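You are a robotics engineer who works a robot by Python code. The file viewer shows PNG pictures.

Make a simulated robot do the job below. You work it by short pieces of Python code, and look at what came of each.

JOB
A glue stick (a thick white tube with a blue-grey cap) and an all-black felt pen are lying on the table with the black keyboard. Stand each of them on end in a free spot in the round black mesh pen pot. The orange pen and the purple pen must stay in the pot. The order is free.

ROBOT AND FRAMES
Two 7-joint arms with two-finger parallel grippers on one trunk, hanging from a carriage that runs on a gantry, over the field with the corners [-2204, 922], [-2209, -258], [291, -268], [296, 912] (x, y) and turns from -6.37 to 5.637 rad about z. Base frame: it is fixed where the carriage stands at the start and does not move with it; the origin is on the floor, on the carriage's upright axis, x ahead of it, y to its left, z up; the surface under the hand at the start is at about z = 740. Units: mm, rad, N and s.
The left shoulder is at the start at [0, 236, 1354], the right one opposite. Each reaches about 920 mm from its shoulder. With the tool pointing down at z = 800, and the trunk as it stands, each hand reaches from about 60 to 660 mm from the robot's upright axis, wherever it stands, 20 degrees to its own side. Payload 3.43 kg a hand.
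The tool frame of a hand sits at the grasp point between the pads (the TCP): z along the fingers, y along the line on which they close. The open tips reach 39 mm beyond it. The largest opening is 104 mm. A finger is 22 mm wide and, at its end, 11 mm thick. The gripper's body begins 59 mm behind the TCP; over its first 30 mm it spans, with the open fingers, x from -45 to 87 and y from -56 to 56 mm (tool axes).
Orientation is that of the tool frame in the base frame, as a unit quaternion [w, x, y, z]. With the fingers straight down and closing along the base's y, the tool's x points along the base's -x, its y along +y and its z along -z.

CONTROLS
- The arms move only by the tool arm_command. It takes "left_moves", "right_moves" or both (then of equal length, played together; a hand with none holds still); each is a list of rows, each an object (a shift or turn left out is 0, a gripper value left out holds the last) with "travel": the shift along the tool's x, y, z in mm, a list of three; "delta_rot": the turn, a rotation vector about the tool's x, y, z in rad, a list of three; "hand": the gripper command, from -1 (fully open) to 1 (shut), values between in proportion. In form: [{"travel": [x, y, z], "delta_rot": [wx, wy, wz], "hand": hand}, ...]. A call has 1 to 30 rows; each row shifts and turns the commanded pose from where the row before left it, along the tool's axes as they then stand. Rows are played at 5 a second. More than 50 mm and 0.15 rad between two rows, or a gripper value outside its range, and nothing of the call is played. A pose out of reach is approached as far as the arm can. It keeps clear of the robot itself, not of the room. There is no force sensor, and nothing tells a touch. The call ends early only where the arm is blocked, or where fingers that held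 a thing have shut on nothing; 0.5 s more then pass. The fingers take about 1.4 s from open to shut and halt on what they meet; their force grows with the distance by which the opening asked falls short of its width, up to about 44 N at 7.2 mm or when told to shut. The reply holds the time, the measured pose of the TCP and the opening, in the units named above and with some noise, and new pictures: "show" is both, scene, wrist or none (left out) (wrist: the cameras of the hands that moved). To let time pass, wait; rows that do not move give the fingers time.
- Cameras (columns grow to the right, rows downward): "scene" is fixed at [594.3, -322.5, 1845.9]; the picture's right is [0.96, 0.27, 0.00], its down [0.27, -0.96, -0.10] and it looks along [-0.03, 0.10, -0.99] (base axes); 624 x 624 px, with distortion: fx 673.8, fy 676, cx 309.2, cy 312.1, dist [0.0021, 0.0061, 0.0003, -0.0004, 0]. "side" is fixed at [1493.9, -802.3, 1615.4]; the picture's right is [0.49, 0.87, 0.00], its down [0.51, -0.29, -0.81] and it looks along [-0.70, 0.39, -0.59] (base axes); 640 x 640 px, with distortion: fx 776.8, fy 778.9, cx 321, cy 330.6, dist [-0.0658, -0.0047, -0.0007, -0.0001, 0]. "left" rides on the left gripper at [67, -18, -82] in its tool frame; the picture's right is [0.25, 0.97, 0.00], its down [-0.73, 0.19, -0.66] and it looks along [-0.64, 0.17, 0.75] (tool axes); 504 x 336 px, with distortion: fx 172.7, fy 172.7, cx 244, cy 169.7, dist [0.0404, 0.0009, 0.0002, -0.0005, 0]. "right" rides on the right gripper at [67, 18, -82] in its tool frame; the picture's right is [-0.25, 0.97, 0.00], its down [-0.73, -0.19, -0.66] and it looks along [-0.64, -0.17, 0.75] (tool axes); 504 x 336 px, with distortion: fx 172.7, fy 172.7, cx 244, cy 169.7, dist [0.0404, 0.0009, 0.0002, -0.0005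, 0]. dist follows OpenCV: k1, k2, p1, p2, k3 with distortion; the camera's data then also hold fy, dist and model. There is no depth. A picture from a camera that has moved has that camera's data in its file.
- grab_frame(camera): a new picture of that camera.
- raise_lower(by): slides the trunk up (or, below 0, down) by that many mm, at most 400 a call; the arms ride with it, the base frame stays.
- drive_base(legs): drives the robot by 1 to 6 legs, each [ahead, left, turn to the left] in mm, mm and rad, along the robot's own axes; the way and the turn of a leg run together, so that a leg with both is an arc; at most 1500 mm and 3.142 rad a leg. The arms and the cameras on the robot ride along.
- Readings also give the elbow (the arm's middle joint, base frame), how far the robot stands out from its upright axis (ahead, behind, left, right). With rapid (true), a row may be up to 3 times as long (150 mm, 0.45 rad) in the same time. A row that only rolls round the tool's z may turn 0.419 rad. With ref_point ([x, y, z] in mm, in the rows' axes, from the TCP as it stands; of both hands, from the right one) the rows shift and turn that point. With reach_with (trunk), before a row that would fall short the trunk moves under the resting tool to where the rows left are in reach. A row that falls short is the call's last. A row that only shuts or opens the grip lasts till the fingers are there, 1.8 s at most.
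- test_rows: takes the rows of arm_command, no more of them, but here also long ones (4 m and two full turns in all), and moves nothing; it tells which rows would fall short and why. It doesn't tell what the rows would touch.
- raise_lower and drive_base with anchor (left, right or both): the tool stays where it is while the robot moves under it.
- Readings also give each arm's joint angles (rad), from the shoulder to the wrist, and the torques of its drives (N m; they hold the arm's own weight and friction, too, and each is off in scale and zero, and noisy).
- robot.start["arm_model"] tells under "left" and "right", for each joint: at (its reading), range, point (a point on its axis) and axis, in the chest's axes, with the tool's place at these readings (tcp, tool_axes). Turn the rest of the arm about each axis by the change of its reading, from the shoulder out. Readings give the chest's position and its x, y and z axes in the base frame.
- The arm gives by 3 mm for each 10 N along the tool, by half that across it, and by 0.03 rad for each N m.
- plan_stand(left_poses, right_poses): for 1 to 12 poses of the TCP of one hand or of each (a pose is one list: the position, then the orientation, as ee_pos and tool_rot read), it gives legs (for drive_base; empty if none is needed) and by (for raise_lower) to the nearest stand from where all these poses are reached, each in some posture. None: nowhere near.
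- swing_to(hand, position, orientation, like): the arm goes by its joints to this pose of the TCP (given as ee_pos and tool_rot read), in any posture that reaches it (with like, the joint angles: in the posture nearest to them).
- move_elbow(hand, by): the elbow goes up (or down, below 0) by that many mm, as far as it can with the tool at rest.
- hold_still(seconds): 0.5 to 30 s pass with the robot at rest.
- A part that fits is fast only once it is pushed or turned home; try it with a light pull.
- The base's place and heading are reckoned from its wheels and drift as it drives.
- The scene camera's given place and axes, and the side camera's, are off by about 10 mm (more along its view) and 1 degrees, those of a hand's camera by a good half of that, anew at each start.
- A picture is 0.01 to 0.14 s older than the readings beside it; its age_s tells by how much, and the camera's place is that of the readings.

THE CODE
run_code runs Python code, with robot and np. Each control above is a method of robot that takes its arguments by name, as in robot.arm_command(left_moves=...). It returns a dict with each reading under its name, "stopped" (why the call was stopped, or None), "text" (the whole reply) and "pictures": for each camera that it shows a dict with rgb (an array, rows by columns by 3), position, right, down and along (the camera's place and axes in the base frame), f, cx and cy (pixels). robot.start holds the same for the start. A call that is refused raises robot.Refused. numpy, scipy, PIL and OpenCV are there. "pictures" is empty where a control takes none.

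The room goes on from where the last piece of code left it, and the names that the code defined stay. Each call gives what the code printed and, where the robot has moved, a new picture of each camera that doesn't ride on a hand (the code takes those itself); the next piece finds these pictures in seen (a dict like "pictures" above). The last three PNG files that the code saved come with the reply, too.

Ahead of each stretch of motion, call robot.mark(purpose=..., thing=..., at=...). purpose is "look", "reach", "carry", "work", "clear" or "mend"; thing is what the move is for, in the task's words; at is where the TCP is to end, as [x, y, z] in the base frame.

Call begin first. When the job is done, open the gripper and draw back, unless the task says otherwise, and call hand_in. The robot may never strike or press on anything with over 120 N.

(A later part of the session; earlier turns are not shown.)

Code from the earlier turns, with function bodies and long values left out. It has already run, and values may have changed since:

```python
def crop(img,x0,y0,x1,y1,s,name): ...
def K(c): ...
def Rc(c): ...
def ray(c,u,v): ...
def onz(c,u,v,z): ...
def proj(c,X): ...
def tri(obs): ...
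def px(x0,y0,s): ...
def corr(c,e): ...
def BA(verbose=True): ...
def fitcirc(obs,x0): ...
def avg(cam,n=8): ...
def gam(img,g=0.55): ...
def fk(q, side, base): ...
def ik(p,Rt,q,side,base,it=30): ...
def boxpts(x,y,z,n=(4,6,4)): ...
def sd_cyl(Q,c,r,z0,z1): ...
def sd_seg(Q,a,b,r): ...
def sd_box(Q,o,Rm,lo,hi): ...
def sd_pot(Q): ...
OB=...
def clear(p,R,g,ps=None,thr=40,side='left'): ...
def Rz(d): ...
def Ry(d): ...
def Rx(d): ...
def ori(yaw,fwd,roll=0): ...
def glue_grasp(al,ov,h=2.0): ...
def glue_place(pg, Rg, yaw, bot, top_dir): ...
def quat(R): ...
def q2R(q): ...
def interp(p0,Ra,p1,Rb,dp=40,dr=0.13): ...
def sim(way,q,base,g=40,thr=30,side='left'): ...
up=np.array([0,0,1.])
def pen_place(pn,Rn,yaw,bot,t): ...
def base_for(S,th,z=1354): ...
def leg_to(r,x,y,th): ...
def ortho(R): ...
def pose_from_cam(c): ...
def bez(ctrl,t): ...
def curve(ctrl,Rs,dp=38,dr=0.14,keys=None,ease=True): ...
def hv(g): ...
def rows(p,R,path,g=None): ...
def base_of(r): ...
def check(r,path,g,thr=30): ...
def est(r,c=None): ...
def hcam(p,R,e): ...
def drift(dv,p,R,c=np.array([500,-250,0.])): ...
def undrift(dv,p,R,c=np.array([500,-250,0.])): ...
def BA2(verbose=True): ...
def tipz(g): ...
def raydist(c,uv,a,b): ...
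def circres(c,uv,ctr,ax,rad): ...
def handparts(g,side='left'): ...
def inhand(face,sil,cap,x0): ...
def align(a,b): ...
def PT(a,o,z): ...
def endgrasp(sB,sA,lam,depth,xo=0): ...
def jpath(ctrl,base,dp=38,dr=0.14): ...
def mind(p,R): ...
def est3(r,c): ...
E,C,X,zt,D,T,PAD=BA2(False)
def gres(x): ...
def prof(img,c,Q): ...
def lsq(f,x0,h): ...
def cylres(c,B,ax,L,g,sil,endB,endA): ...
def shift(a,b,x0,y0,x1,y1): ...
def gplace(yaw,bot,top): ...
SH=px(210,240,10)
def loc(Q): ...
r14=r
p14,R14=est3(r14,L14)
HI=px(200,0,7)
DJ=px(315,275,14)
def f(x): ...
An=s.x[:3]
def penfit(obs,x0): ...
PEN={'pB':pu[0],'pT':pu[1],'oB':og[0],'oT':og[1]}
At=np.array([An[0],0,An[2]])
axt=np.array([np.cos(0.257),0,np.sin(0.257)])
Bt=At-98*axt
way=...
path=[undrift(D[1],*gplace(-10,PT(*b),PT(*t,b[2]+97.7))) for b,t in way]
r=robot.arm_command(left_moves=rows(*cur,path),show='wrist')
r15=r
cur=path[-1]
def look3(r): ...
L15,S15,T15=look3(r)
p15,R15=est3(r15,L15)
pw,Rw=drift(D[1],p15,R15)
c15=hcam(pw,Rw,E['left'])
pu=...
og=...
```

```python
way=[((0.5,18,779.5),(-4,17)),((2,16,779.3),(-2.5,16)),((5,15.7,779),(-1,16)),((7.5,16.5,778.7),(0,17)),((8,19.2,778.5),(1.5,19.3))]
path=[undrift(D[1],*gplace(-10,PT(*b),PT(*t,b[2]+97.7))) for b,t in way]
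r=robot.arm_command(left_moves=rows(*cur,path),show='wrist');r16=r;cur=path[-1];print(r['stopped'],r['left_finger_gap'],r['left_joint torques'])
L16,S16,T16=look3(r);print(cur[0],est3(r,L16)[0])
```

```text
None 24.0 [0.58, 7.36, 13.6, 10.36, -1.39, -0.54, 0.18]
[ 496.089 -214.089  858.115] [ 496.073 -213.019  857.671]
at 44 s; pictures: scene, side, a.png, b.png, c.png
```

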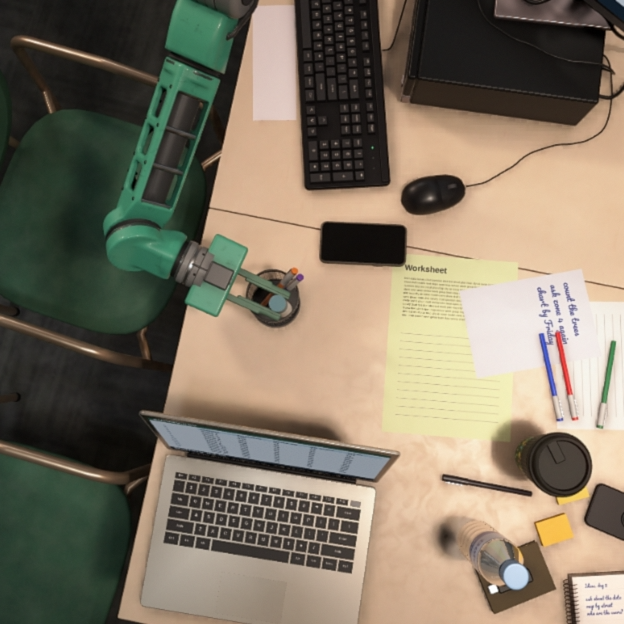

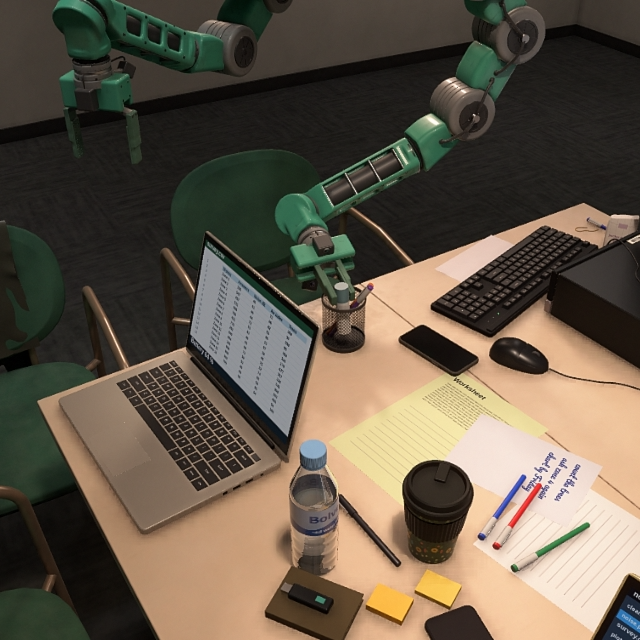

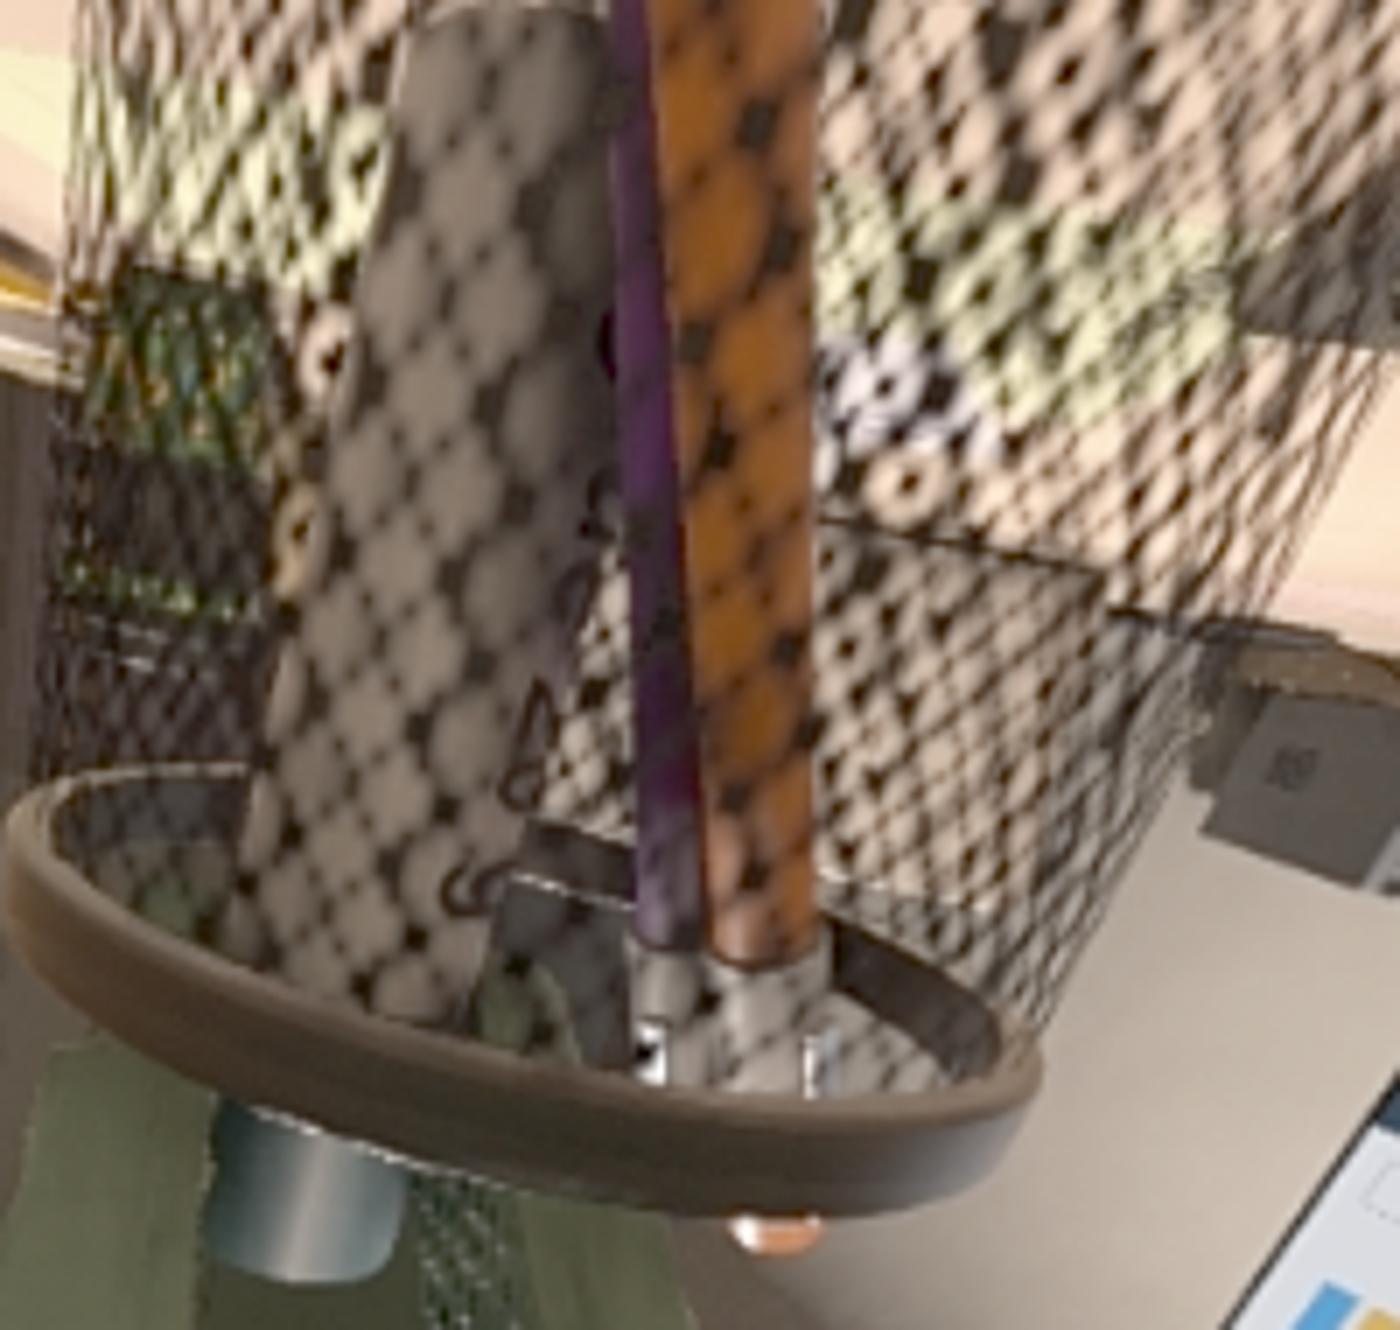

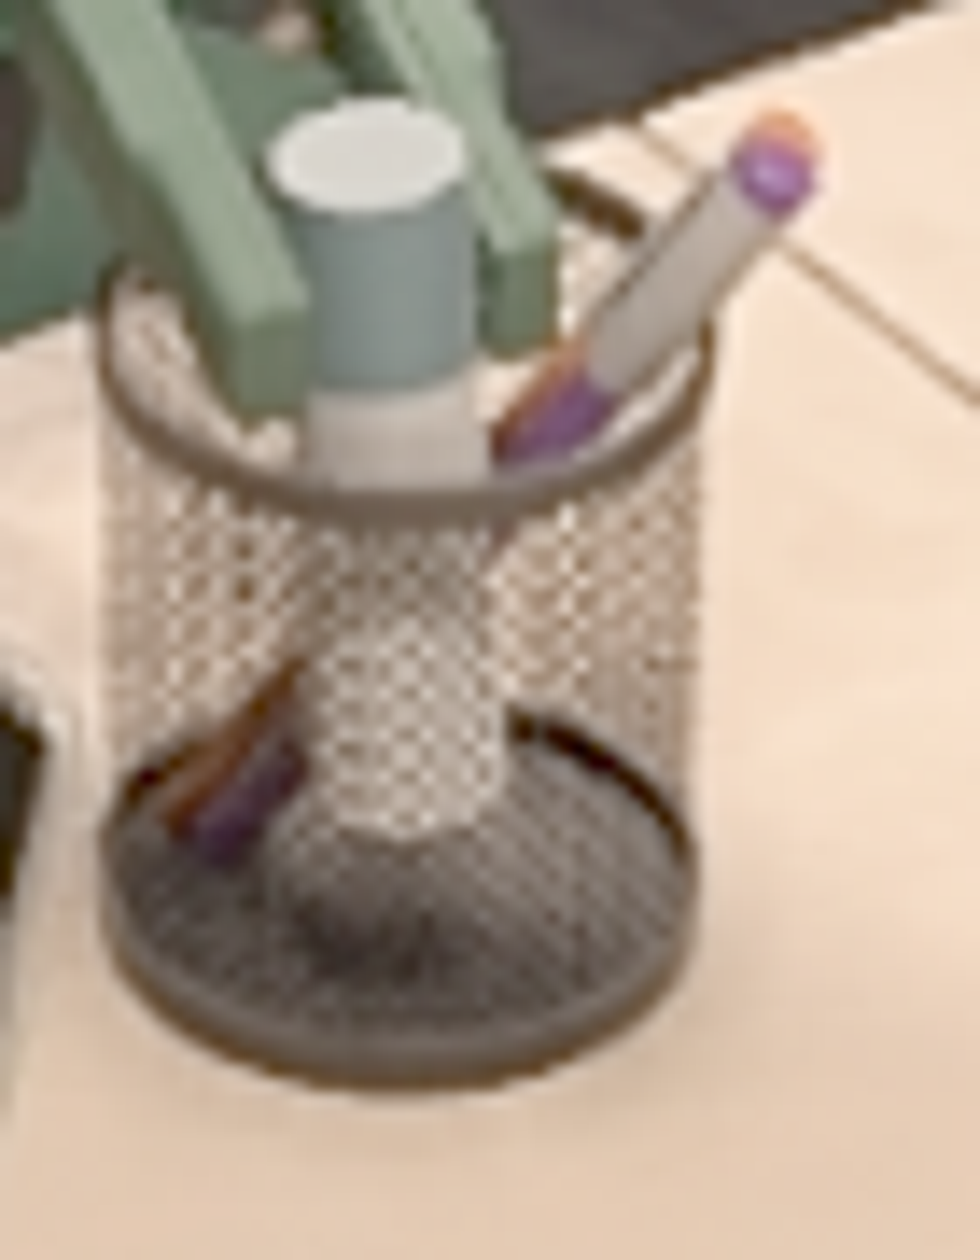

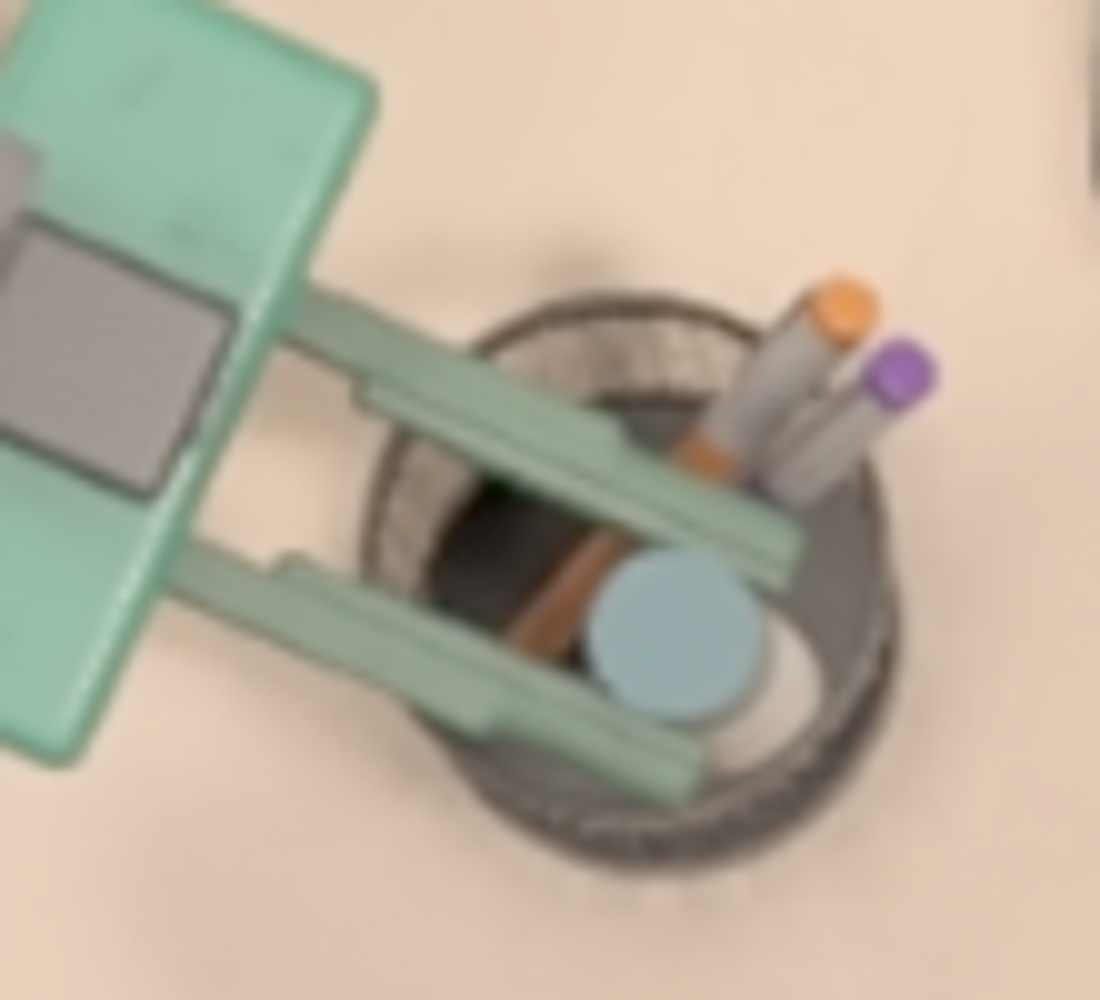

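```python
robot.mark(purpose='clear',thing='glue stick',at=[480,-211,905])
r=robot.arm_command(left_moves=[{'hand':hv(30)}],show='wrist');r17=r;print(r['stopped'],r['left_finger_gap'],r['time_s'])
import time;time.sleep(0.7)
L17,S17,T17=look3(r)
```

```text
None 29.8 45.2
at 45 s; pictures: scene, side, a.png, b.png, c.png
```

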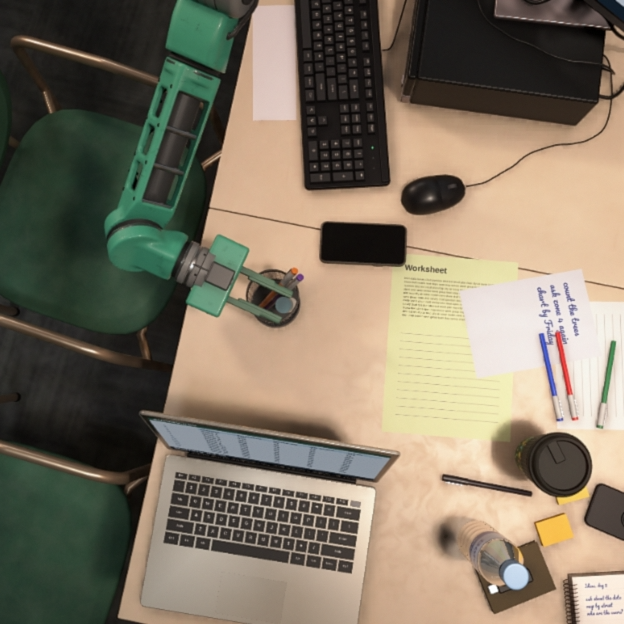

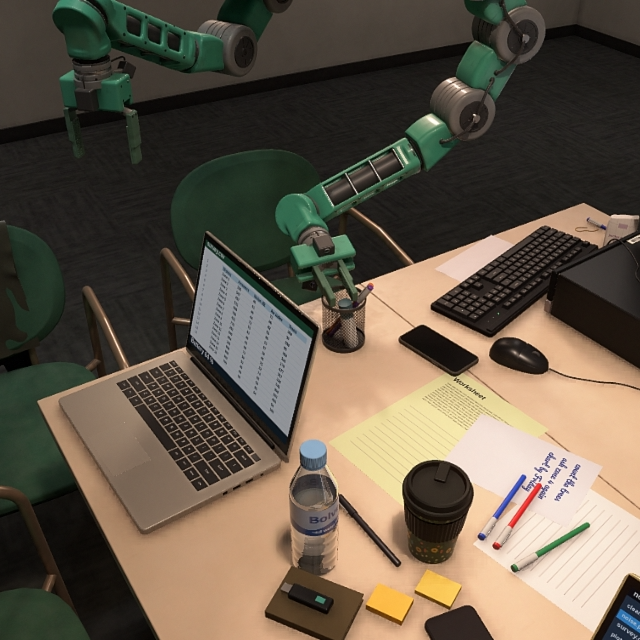

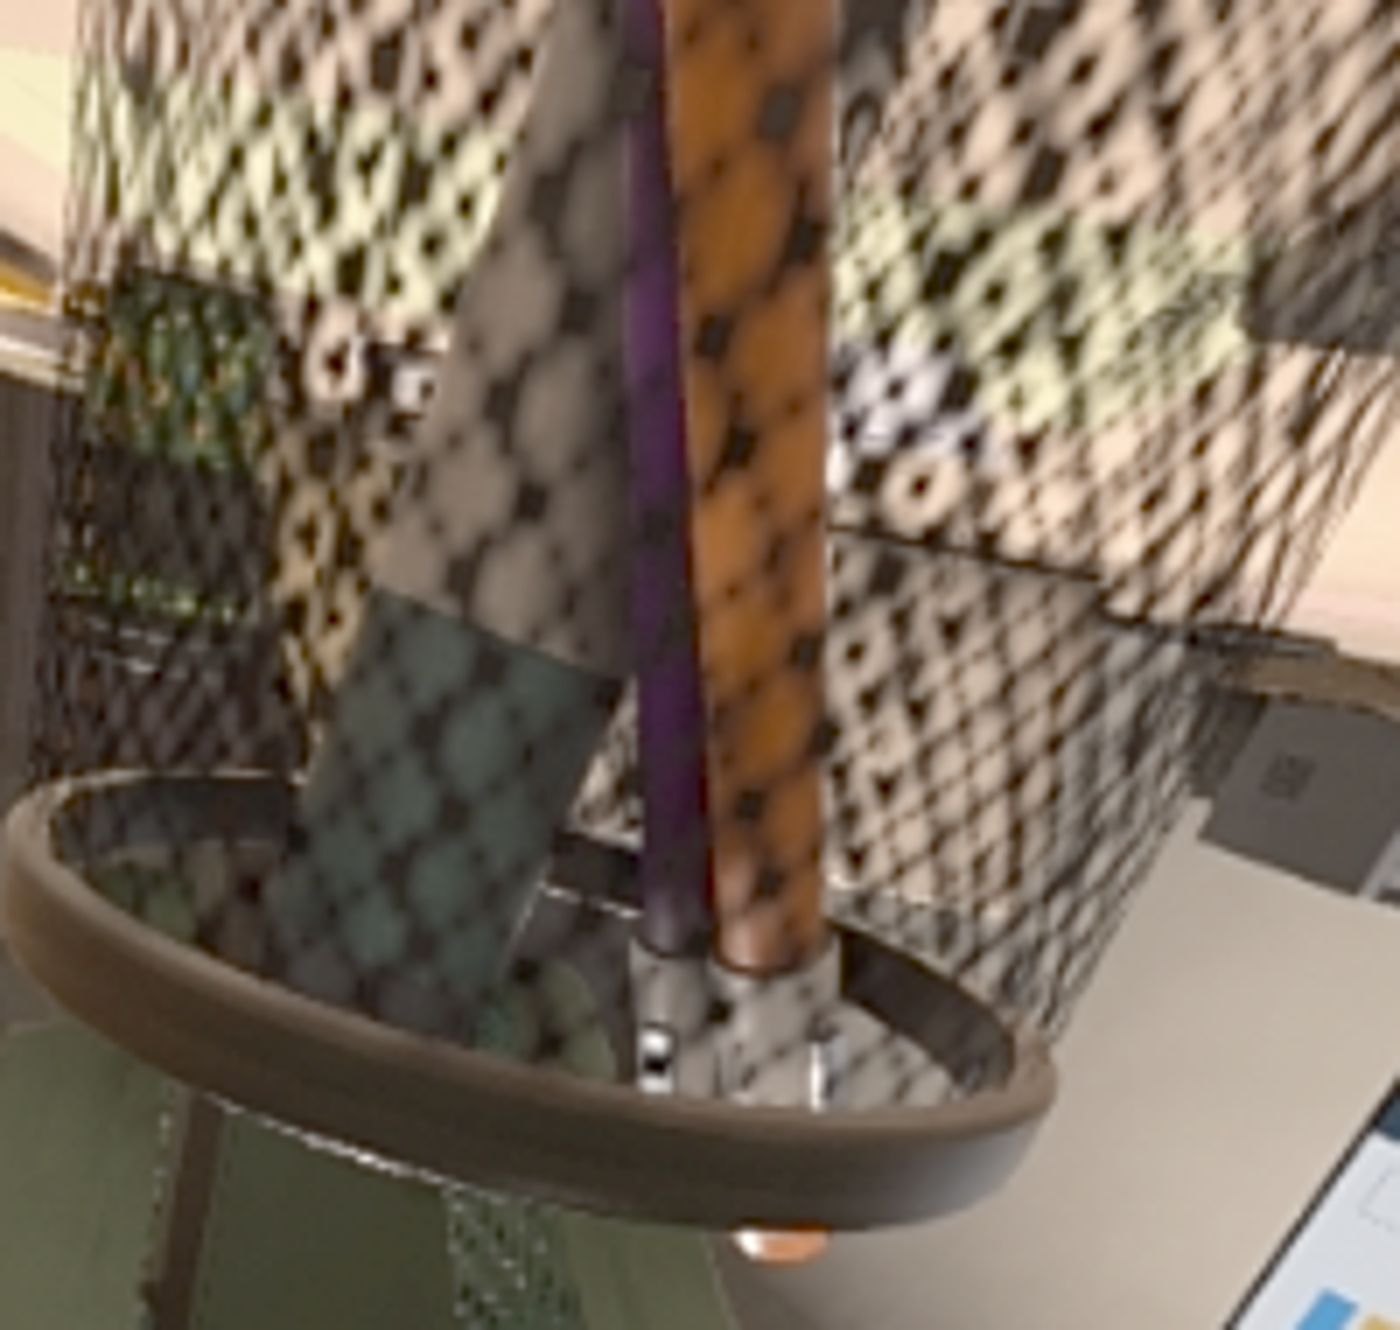

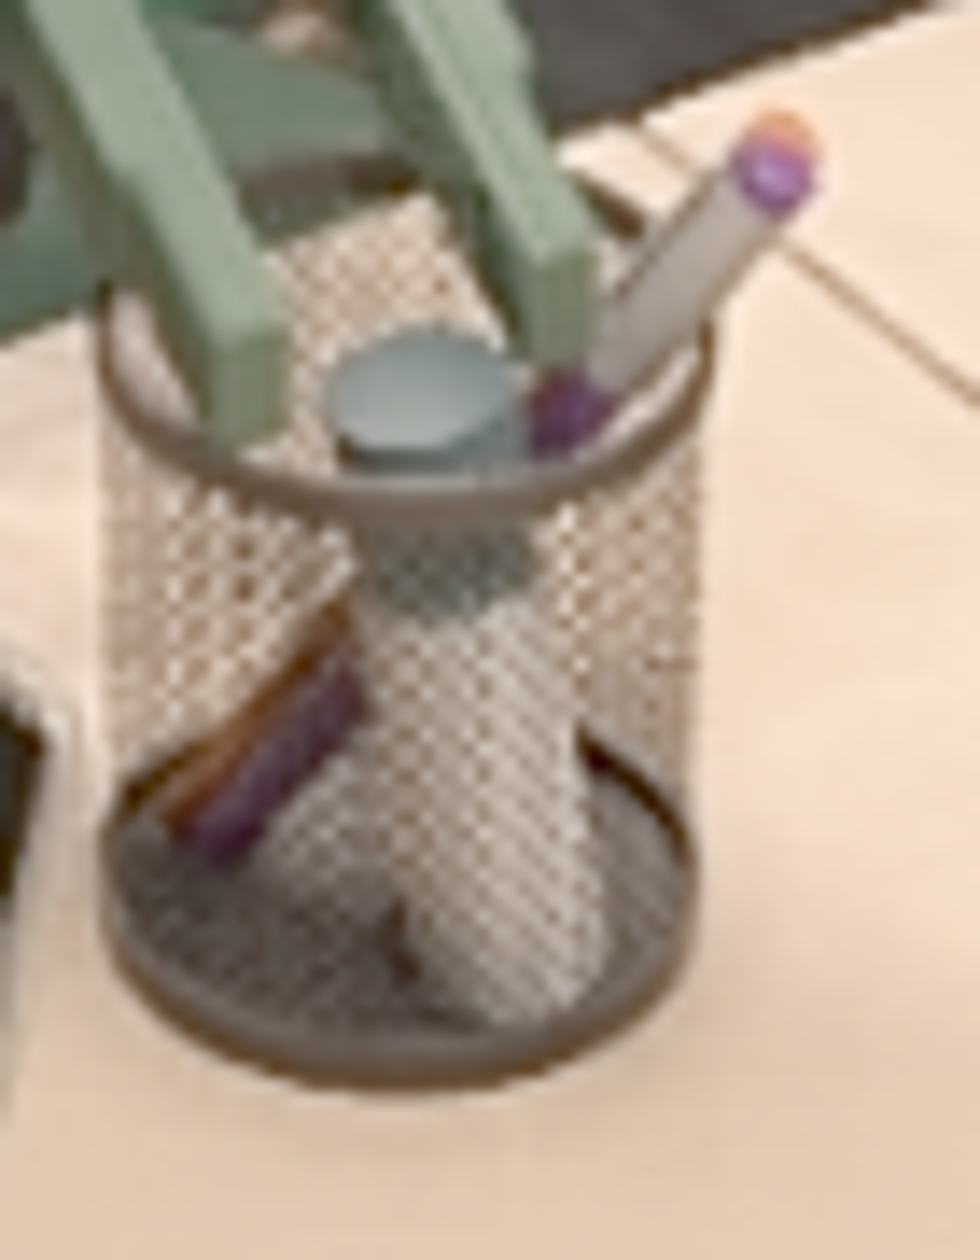

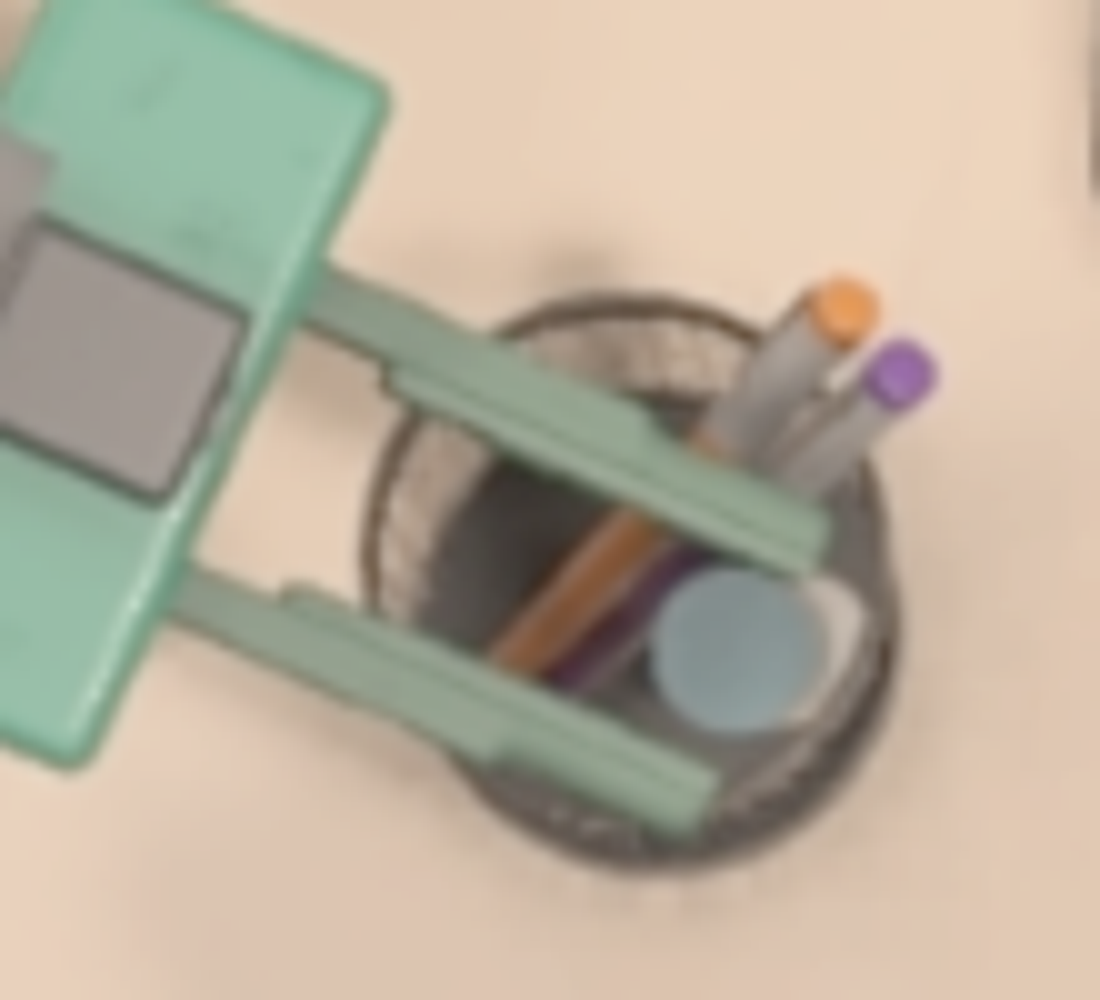

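```python
p17,R17=est3(r17,L17);pw,Rw=drift(D[1],p17,R17);c17=hcam(pw,Rw,E['left'])
gT=tri([(C['scene'],*SH(735,651)),(C['side'],*DJ(428,388))]);print(gT,loc(gT[0]))
def f(x):
    ax=np.array([x[0],x[1],-1.]);ax/=np.linalg.norm(ax);Tt=gT[0]
    return cylres(c17,Tt,ax,98,12.55,[HI(*p) for p in[(545,30),(440,370),(300,820),(610,720),(510,950)]],[],[])+cylres(C['side'],Tt,ax,98,12.55,[DJ(*p) for p in[(365,700),(575,750),(603,920)]],[],[])+cylres(C['scene'],Tt,ax,98,12.55,[],[],[SH(868,625),SH(845,585)])
s=lsq(f,[0,0.1],[.001,.001]);ax=np.r_[s.x,-1];ax/=np.linalg.norm(ax);GT=gT[0];GB=GT+98*ax;print(loc(GB),np.degrees(np.arccos(-ax[2])),s.fun.round(1))
pu=penfit([(C['scene'],'T',SH(900,375)),(C['side'],'T',DJ(773,175)),(C['side'],'B',DJ(210,845)),(C['scene'],'L',SH(570,665)),(C['side'],'L',DJ(565,420)),(c17,'L',HI(680,940))],[480,-220,748,531,-170,873])
og=penfit([(C['scene'],'T',SH(843,310)),(C['side'],'B',DJ(175,818)),(C['scene'],'L',SH(520,650)),(c17,'L',HI(748,50)),(c17,'L',HI(767,950)),(c17,'T',HI(782,1238))],[470,-220,748,522,-163,871])
for k in(pu,og):print(k[2],loc(k[0]),loc(k[1]))
PEN.update(pB=pu[0],pT=pu[1],oB=og[0],oT=og[1])
OB['glue']=lambda Q:np.maximum(sd_seg(Q,GB,GT,12.6),Q[:,2]-GT[2]-2)
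penA=np.array([828.8,-407.2,746.2]);penB=np.array([973.5,-396.0,745.4]);pax=(penB-penA)/np.linalg.norm(penB-penA);pyaw=np.degrees(np.arctan2(pax[1],pax[0]));print(pyaw)
for a in(0,3,5):
  for dd in(20,25):
    Rn=ori(pyaw,a);tp=penA+dd*pax;tp[2]=741.5+10.5*np.sin(np.radians(a));pn=tp-Rn[:,2]*tipz(10);print(a,dd,clear(pn,Rn,26))
Rn=ori(pyaw,3);tp=penA+22*pax;tp[2]=742;pn=tp-Rn[:,2]*tipz(10)
Pt=Rn.T@(penB-pn);paxt=Rn.T@pax
def pplace(yaw,bot,top):
    R=Rz(yaw+180)@Ry(90)@ori(0,3);R=align(R@paxt,-up)@R;R=align(up,top-bot)@R
    return bot-R@Pt,R
for S_,th in[((486,38),-57),((470,60),-52)]:
  bB=base_for(S_,th,1349);print(bB)
  for yaw in(-150,-165):
    pq,Rq=pplace(yaw,PT(-9,21,745),PT(-26,13,840));axq=-Rq@paxt
    q=ik(pn+190*up,Rn,[0,0.2,0.8,0.6,0.8,-2,1.5],'left',bB,100)[0]
    q=sim([('grasp',(pn,Rn)),('lift',(pn+150*up,Rn)),('mid',(np.array([790,-290,950.]),Rn)),('above',(pq+110*axq,Rq)),('place',(pq,Rq))],q,bB,20,thr=35)
```

```text
(array([ 517.057, -212.52 ,  842.335]), [0.6, 0.6]) [  8.9  19.7 842.3]
[ 19.3   9.7 745.4] 8.43929983098691 [ 0.1 -0.4 -1.4  0.2  0.5  1.2 -0.2  0.2 -0.3 -0.2]
[-0.2 -0.   0.1  0.  -0.  -0.2 -0.  -0.2 -0.1  0.1] [-26.6  -0.1 748.1] [ 48.   -2.4 869. ]
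[-0.6 -1.1  0.4 -0.5 -0.2 -0.1  0.1 -0.4 -0.6  0.3] [-32.3  -4.7 748.9] [ 45.2 -16.8 867.7]
4.425955895434977
0 20 {'fing-table': -1.5, 'fing-bottle': 38.5, 'box-bottle': 7.6, 'cam-laptop': 34.0, 'flange-bottle': 30.1, 'wrist-bottle': 32.7}
0 25 {'fing-table': -1.5, 'fing-bottle': 35.9, 'box-bottle': 4.7, 'box-cup': 37.5, 'cam-laptop': 38.8, 'flange-bottle': 27.7, 'wrist-bottle': 30.4}
3 20 {'fing-table': -1.5, 'fing-bottle': 39.2, 'box-bottle': 10.4, 'cam-laptop': 28.4, 'flange-bottle': 34.2, 'wrist-bottle': 39.2}
3 25 {'fing-table': -1.5, 'fing-bottle': 36.5, 'box-bottle': 7.2, 'cam-laptop': 33.1, 'flange-bottle': 31.5, 'wrist-bottle': 36.5}
5 20 {'fing-table': -1.5, 'fing-bottle': 39.6, 'box-bottle': 12.4, 'cam-laptop': 24.7, 'flange-bottle': 37.1}
5 25 {'fing-table': -1.5, 'fing-bottle': 36.9, 'box-bottle': 9.0, 'cam-laptop': 29.4, 'flange-bottle': 34.2}
(288, -91, np.float64(-0.9948376736367679), 1349)
   grasp 0.0 [ 0.1   0.47  0.37  0.43  0.38 -1.47  1.42] elb [ 621. -133. 1124.] {'box-bottle': 9.1, 'fing-table': -0.4, 'cam-laptop': 30.3, 'flange-bottle': 33.1, 'fore-laptop': 21.0}
   lift 0.0 [ 0.1   0.2   0.82  0.63  0.61 -1.98  1.62] elb [ 603. -110. 1137.] {'fing-table': 24.6, 'box-bottle': 9.1, 'cam-laptop': 33.1, 'flange-bottle': 33.5, 'fore-laptop': 29.1}
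   mid 0.0 [ 0.15 -0.46  1.2   1.07  0.75 -2.23  1.71] elb [ 529.  -11. 1110.] {'cam-laptop': 23.3}
   above 0.0 [ 0.23 -1.15  1.    1.59  2.1  -2.26  2.14] elb [ 389.  130. 1118.] {}
   place 0.0 [ 0.31 -0.9   0.85  1.27  2.03 -2.27  1.91] elb [ 411.   99. 1085.] {'box-purple': 2.6, 'box-orange': 5.9, 'fing-pot': 14.6, 'fing-orange': 12.9, 'fing-purple': 0.3, 'box-pot': 18.6, 'fing-glue': 15.8, 'box-glue': 31.0, 'flange-purple': 33.4}
   grasp 0.0 [ 0.1   0.47  0.37  0.43  0.38 -1.47  1.42] elb [ 621. -133. 1124.] {'box-bottle': 9.1, 'fing-table': -0.4, 'cam-laptop': 30.3, 'flange-bottle': 33.1, 'fore-laptop': 21.0}
   lift 0.0 [ 0.1   0.2   0.82  0.63  0.61 -1.98  1.62] elb [ 603. -110. 1137.] {'fing-table': 24.6, 'box-bottle': 9.1, 'cam-laptop': 33.1, 'flange-bottle': 33.5, 'fore-laptop': 29.1}
   mid 0.0 [ 0.15 -0.46  1.2   1.07  0.75 -2.23  1.71] elb [ 529.  -11. 1110.] {'cam-laptop': 23.3}
   above 0.1 [ 0.15 -1.15  1.38  1.17  2.26 -2.57  2.31] elb [ 437.   93. 1134.] {}
   place 0.0 [ 0.21 -0.83  1.13  0.9   2.12 -2.52  2.05] elb [ 460.   64. 1096.] {'box-purple': 9.3, 'fing-purple': 16.8, 'box-pot': 24.2, 'box-orange': 17.9, 'fing-pot': 14.1, 'fing-orange': 26.4, 'fing-glue': 15.3, 'box-glue': 32.3}
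(284, -85, np.float64(-0.9075712110370514), 1349)
   grasp 0.1 [ 0.01  0.79  0.08  0.29  0.33 -1.34  1.38] elb [ 633. -147. 1161.] {'box-bottle': 9.1, 'fing-table': -0.4, 'cam-laptop': 30.3, 'flange-bottle': 33.1, 'fore-laptop': 25.8}
   lift 0.0 [ 0.01  0.35  0.76  0.47  0.56 -1.89  1.59] elb [ 605. -110. 1159.] {'fing-table': 24.6, 'box-bottle': 9.1, 'cam-laptop': 33.1, 'flange-bottle': 33.5, 'fore-laptop': 33.8}
   mid 0.0 [ 0.06 -0.36  1.24  0.9   0.72 -2.17  1.68] elb [ 530.   -8. 1124.] {'cam-laptop': 23.3}
   above 0.0 [ 0.12 -1.15  1.18  1.4   2.08 -2.23  2.11] elb [ 395.  135. 1122.] {}
   place 0.0 [ 0.19 -0.88  1.    1.09  2.01 -2.22  1.88] elb [ 419.  105. 1090.] {'box-purple': 2.6, 'box-orange': 5.9, 'fing-pot': 14.6, 'fing-orange': 12.9, 'fing-purple': 0.3, 'box-pot': 18.6, 'fing-glue': 15.8, 'box-glue': 31.0, 'flange-purple': 33.4}
   grasp 0.1 [ 0.01  0.79  0.08  0.29  0.33 -1.34  1.38] elb [ 633. -147. 1161.] {'box-bottle': 9.1, 'fing-table': -0.4, 'cam-laptop': 30.3, 'flange-bottle': 33.1, 'fore-laptop': 25.8}
   lift 0.0 [ 0.01  0.35  0.76  0.47  0.56 -1.89  1.59] elb [ 605. -110. 1159.] {'fing-table': 24.6, 'box-bottle': 9.1, 'cam-laptop': 33.1, 'flange-bottle': 33.5, 'fore-laptop': 33.8}
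   mid 0.0 [ 0.06 -0.36  1.24  0.9   0.72 -2.17  1.68] elb [ 530.   -8. 1124.] {'cam-laptop': 23.3}
   above 0.0 [ 0.05 -1.15  1.64  0.85  2.18 -2.5   2.19] elb [ 444.   90. 1158.] {}
   place 0.0 [ 0.11 -0.79  1.32  0.61  2.05 -2.45  1.95] elb [ 470.   60. 1115.] {'box-purple': 9.3, 'fing-purple': 16.8, 'box-pot': 24.2, 'box-orange': 17.9, 'fing-pot': 14.1, 'fing-orange': 26.4, 'fing-glue': 15.3, 'box-glue': 32.3}
at 45 s; pictures: none, as the robot has not moved
```

```python
Rn=ori(pyaw,4);tp=penA+20*pax;tp[2]=742;pn=tp-Rn[:,2]*tipz(10)
bA=base_of(r17);bB=(286,-88,np.radians(-55),bA[3])
def xf(b0,b1,p,R):
    M=Rz(np.degrees(b1[2]-b0[2]));return M@(p-[b0[0],b0[1],0])+[b1[0],b1[1],0],M@R
pr,Rr=xf(bB,bA,pn+[0,20,195],Rn);print(pr)
cur=(p17*0.5+cur[0]*0.5,ortho(R17+cur[1]))
path=curve([cur[0],cur[0]+[-25,0,130],pr+[-150,20,30],pr],[cur[1],cur[1],Rr],keys=[0,0.06,1],dp=40)
check(r17,path,30,40)
print(robot.test_rows(left_moves=rows(*cur,path))['text'])
for t in np.linspace(0,1,5):
    b=np.array(bA)*(1-t)+np.array(bB)*t;print(clear(*xf(bA,b,pr,Rr),30,thr=70),xf(bA,b,np.array(r17['right_ee_pos']),Rr)[0])
```

```text
[ 783.166 -222.577  958.221]
[ 494. -214.  879.] 0.0 [-0.97 -0.7   0.98  0.96 -0.78 -1.84  2.42] {'fing-pot': 21.9, 'fing-orange': 20.2, 'fing-purple': 13.7, 'fing-glue': 17.9, 'box-pot': 35.9}
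[ 497. -213.  908.] 0.0 [-0.94 -0.79  1.08  1.08 -0.66 -1.84  2.32] {'fing-orange': 31.8, 'fing-purple': 26.3}
[ 508. -212.  931.] 0.0 [-0.87 -0.86  1.16  1.18 -0.54 -1.83  2.22] {}
[ 527. -212.  949.] 0.0 [-0.78 -0.9   1.22  1.25 -0.42 -1.81  2.12] {}
[ 551. -211.  961.] 0.1 [-0.66 -0.91  1.27  1.28 -0.29 -1.79  2.  ] {}
[ 581. -211.  970.] 0.0 [-0.53 -0.87  1.31  1.26 -0.14 -1.79  1.89] {}
[ 614. -211.  974.] 0.0 [-0.39 -0.79  1.35  1.2   0.02 -1.82  1.79] {}
[ 652. -212.  974.] 0.0 [-0.26 -0.66  1.37  1.07  0.18 -1.86  1.72] {}
[ 690. -214.  972.] 0.0 [-0.14 -0.49  1.37  0.91  0.32 -1.92  1.68] {}
[ 727. -216.  968.] 0.0 [-0.04 -0.29  1.32  0.72  0.45 -1.96  1.65] {}
[ 765. -220.  962.] 0.0 [ 0.04 -0.04  1.22  0.53  0.56 -1.99  1.63] {}
[ 783. -223.  958.] 0.0 [ 0.07  0.1   1.14  0.43  0.6  -2.    1.62] {}
every row is in reach
{} [ 173.8 -506.9 1091.1]
{} [ 179.425 -520.669 1091.1  ]
{'cam-laptop': 55.5} [ 185.101 -533.472 1091.1  ]
{'cam-laptop': 51.4} [ 190.872 -545.31  1091.1  ]
{'fing-bottle': 64.0, 'cam-laptop': 65.0} [ 196.781 -556.19  1091.1  ]
at 45 s; pictures: scene, side
```

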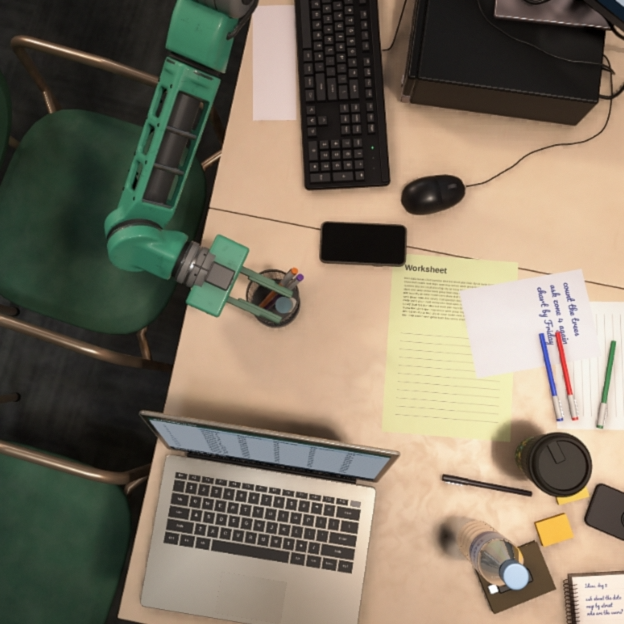

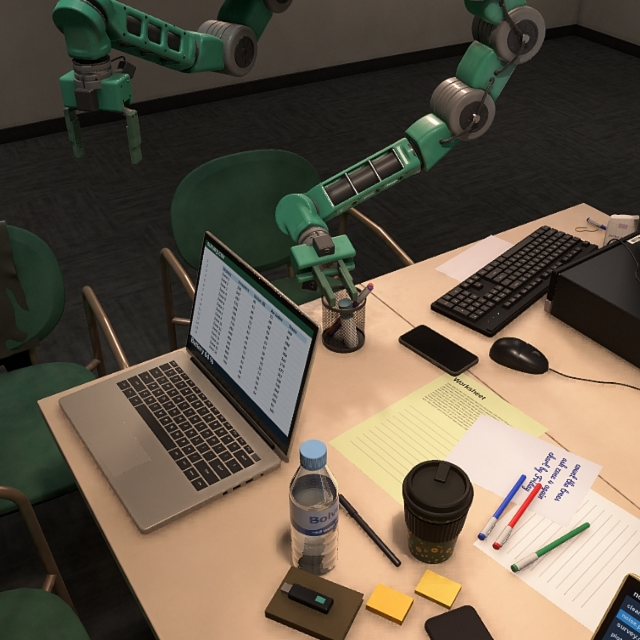

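```python
robot.mark(purpose='reach',thing='black felt pen',at=pn.round(1).tolist())
r=robot.arm_command(left_moves=rows(*cur,path));r18=r;print(r['stopped'],r['left_ee_pos'])
if r['stopped'] is None:
    T18=avg('scene',6);S18=avg('side',6)
    r=robot.drive_base(legs=[leg_to(r,284,-86,-55)]);print(r['text']);r19=r
    L19=avg('left',5);crop(gam(L19['rgb'],0.8),0,0,504,336,3,'a.png')
    S19=avg('side',4);T19=avg('scene',4)
    crop(gam(T18['rgb'],0.6),210,240,320,340,10,'b.png');crop(gam(S18['rgb'],0.5),315,275,385,365,14,'c.png')
```

```text
None [782.5, -222.6, 956.4]
time_s: 49.7
left_ee_pos: [846.8, -382.8, 959.6]
left_tool_rot: [0.037, -0.038, 0.999, 0.001]
left_finger_gap: 29.8
left_joint angles: [0.072, 0.094, 1.124, 0.464, 0.609, -2.014, 1.627]
left_joint torques: [0.31, 20.32, 18.66, 10.62, 0.02, 0.17, 0.08]
left_elbow: [592.4, -92.9, 1165.4]
right_ee_pos: [195.5, -556.1, 1090.4]
right_tool_rot: [0.0, 0.462, 0.887, 0.0]
right_finger_gap: 103.9
right_joint angles: [0.309, -0.979, 1.681, 1.365, 1.827, 2.88, 1.518]
right_joint torques: [-0.05, 6.51, 19.8, 8.89, 0.01, -0.16, 0.03]
right_elbow: [88.9, -222.6, 1158.3]
trunk travel left (down, up): [-362.0, 278.0]
robot x, y, heading: [283.1, -87.4, -0.96]
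stands out: [623.0, 213.0, 338.0, 408.0]
chest position: [287.4, -87.9, 1348.5]
chest axes: [[0.5737, -0.8191, 0.0002], [0.8191, 0.5737, 0.0], [-0.0001, 0.0002, 1.0]]
at 50 s; pictures: scene, side, a.png, b.png, c.png
```

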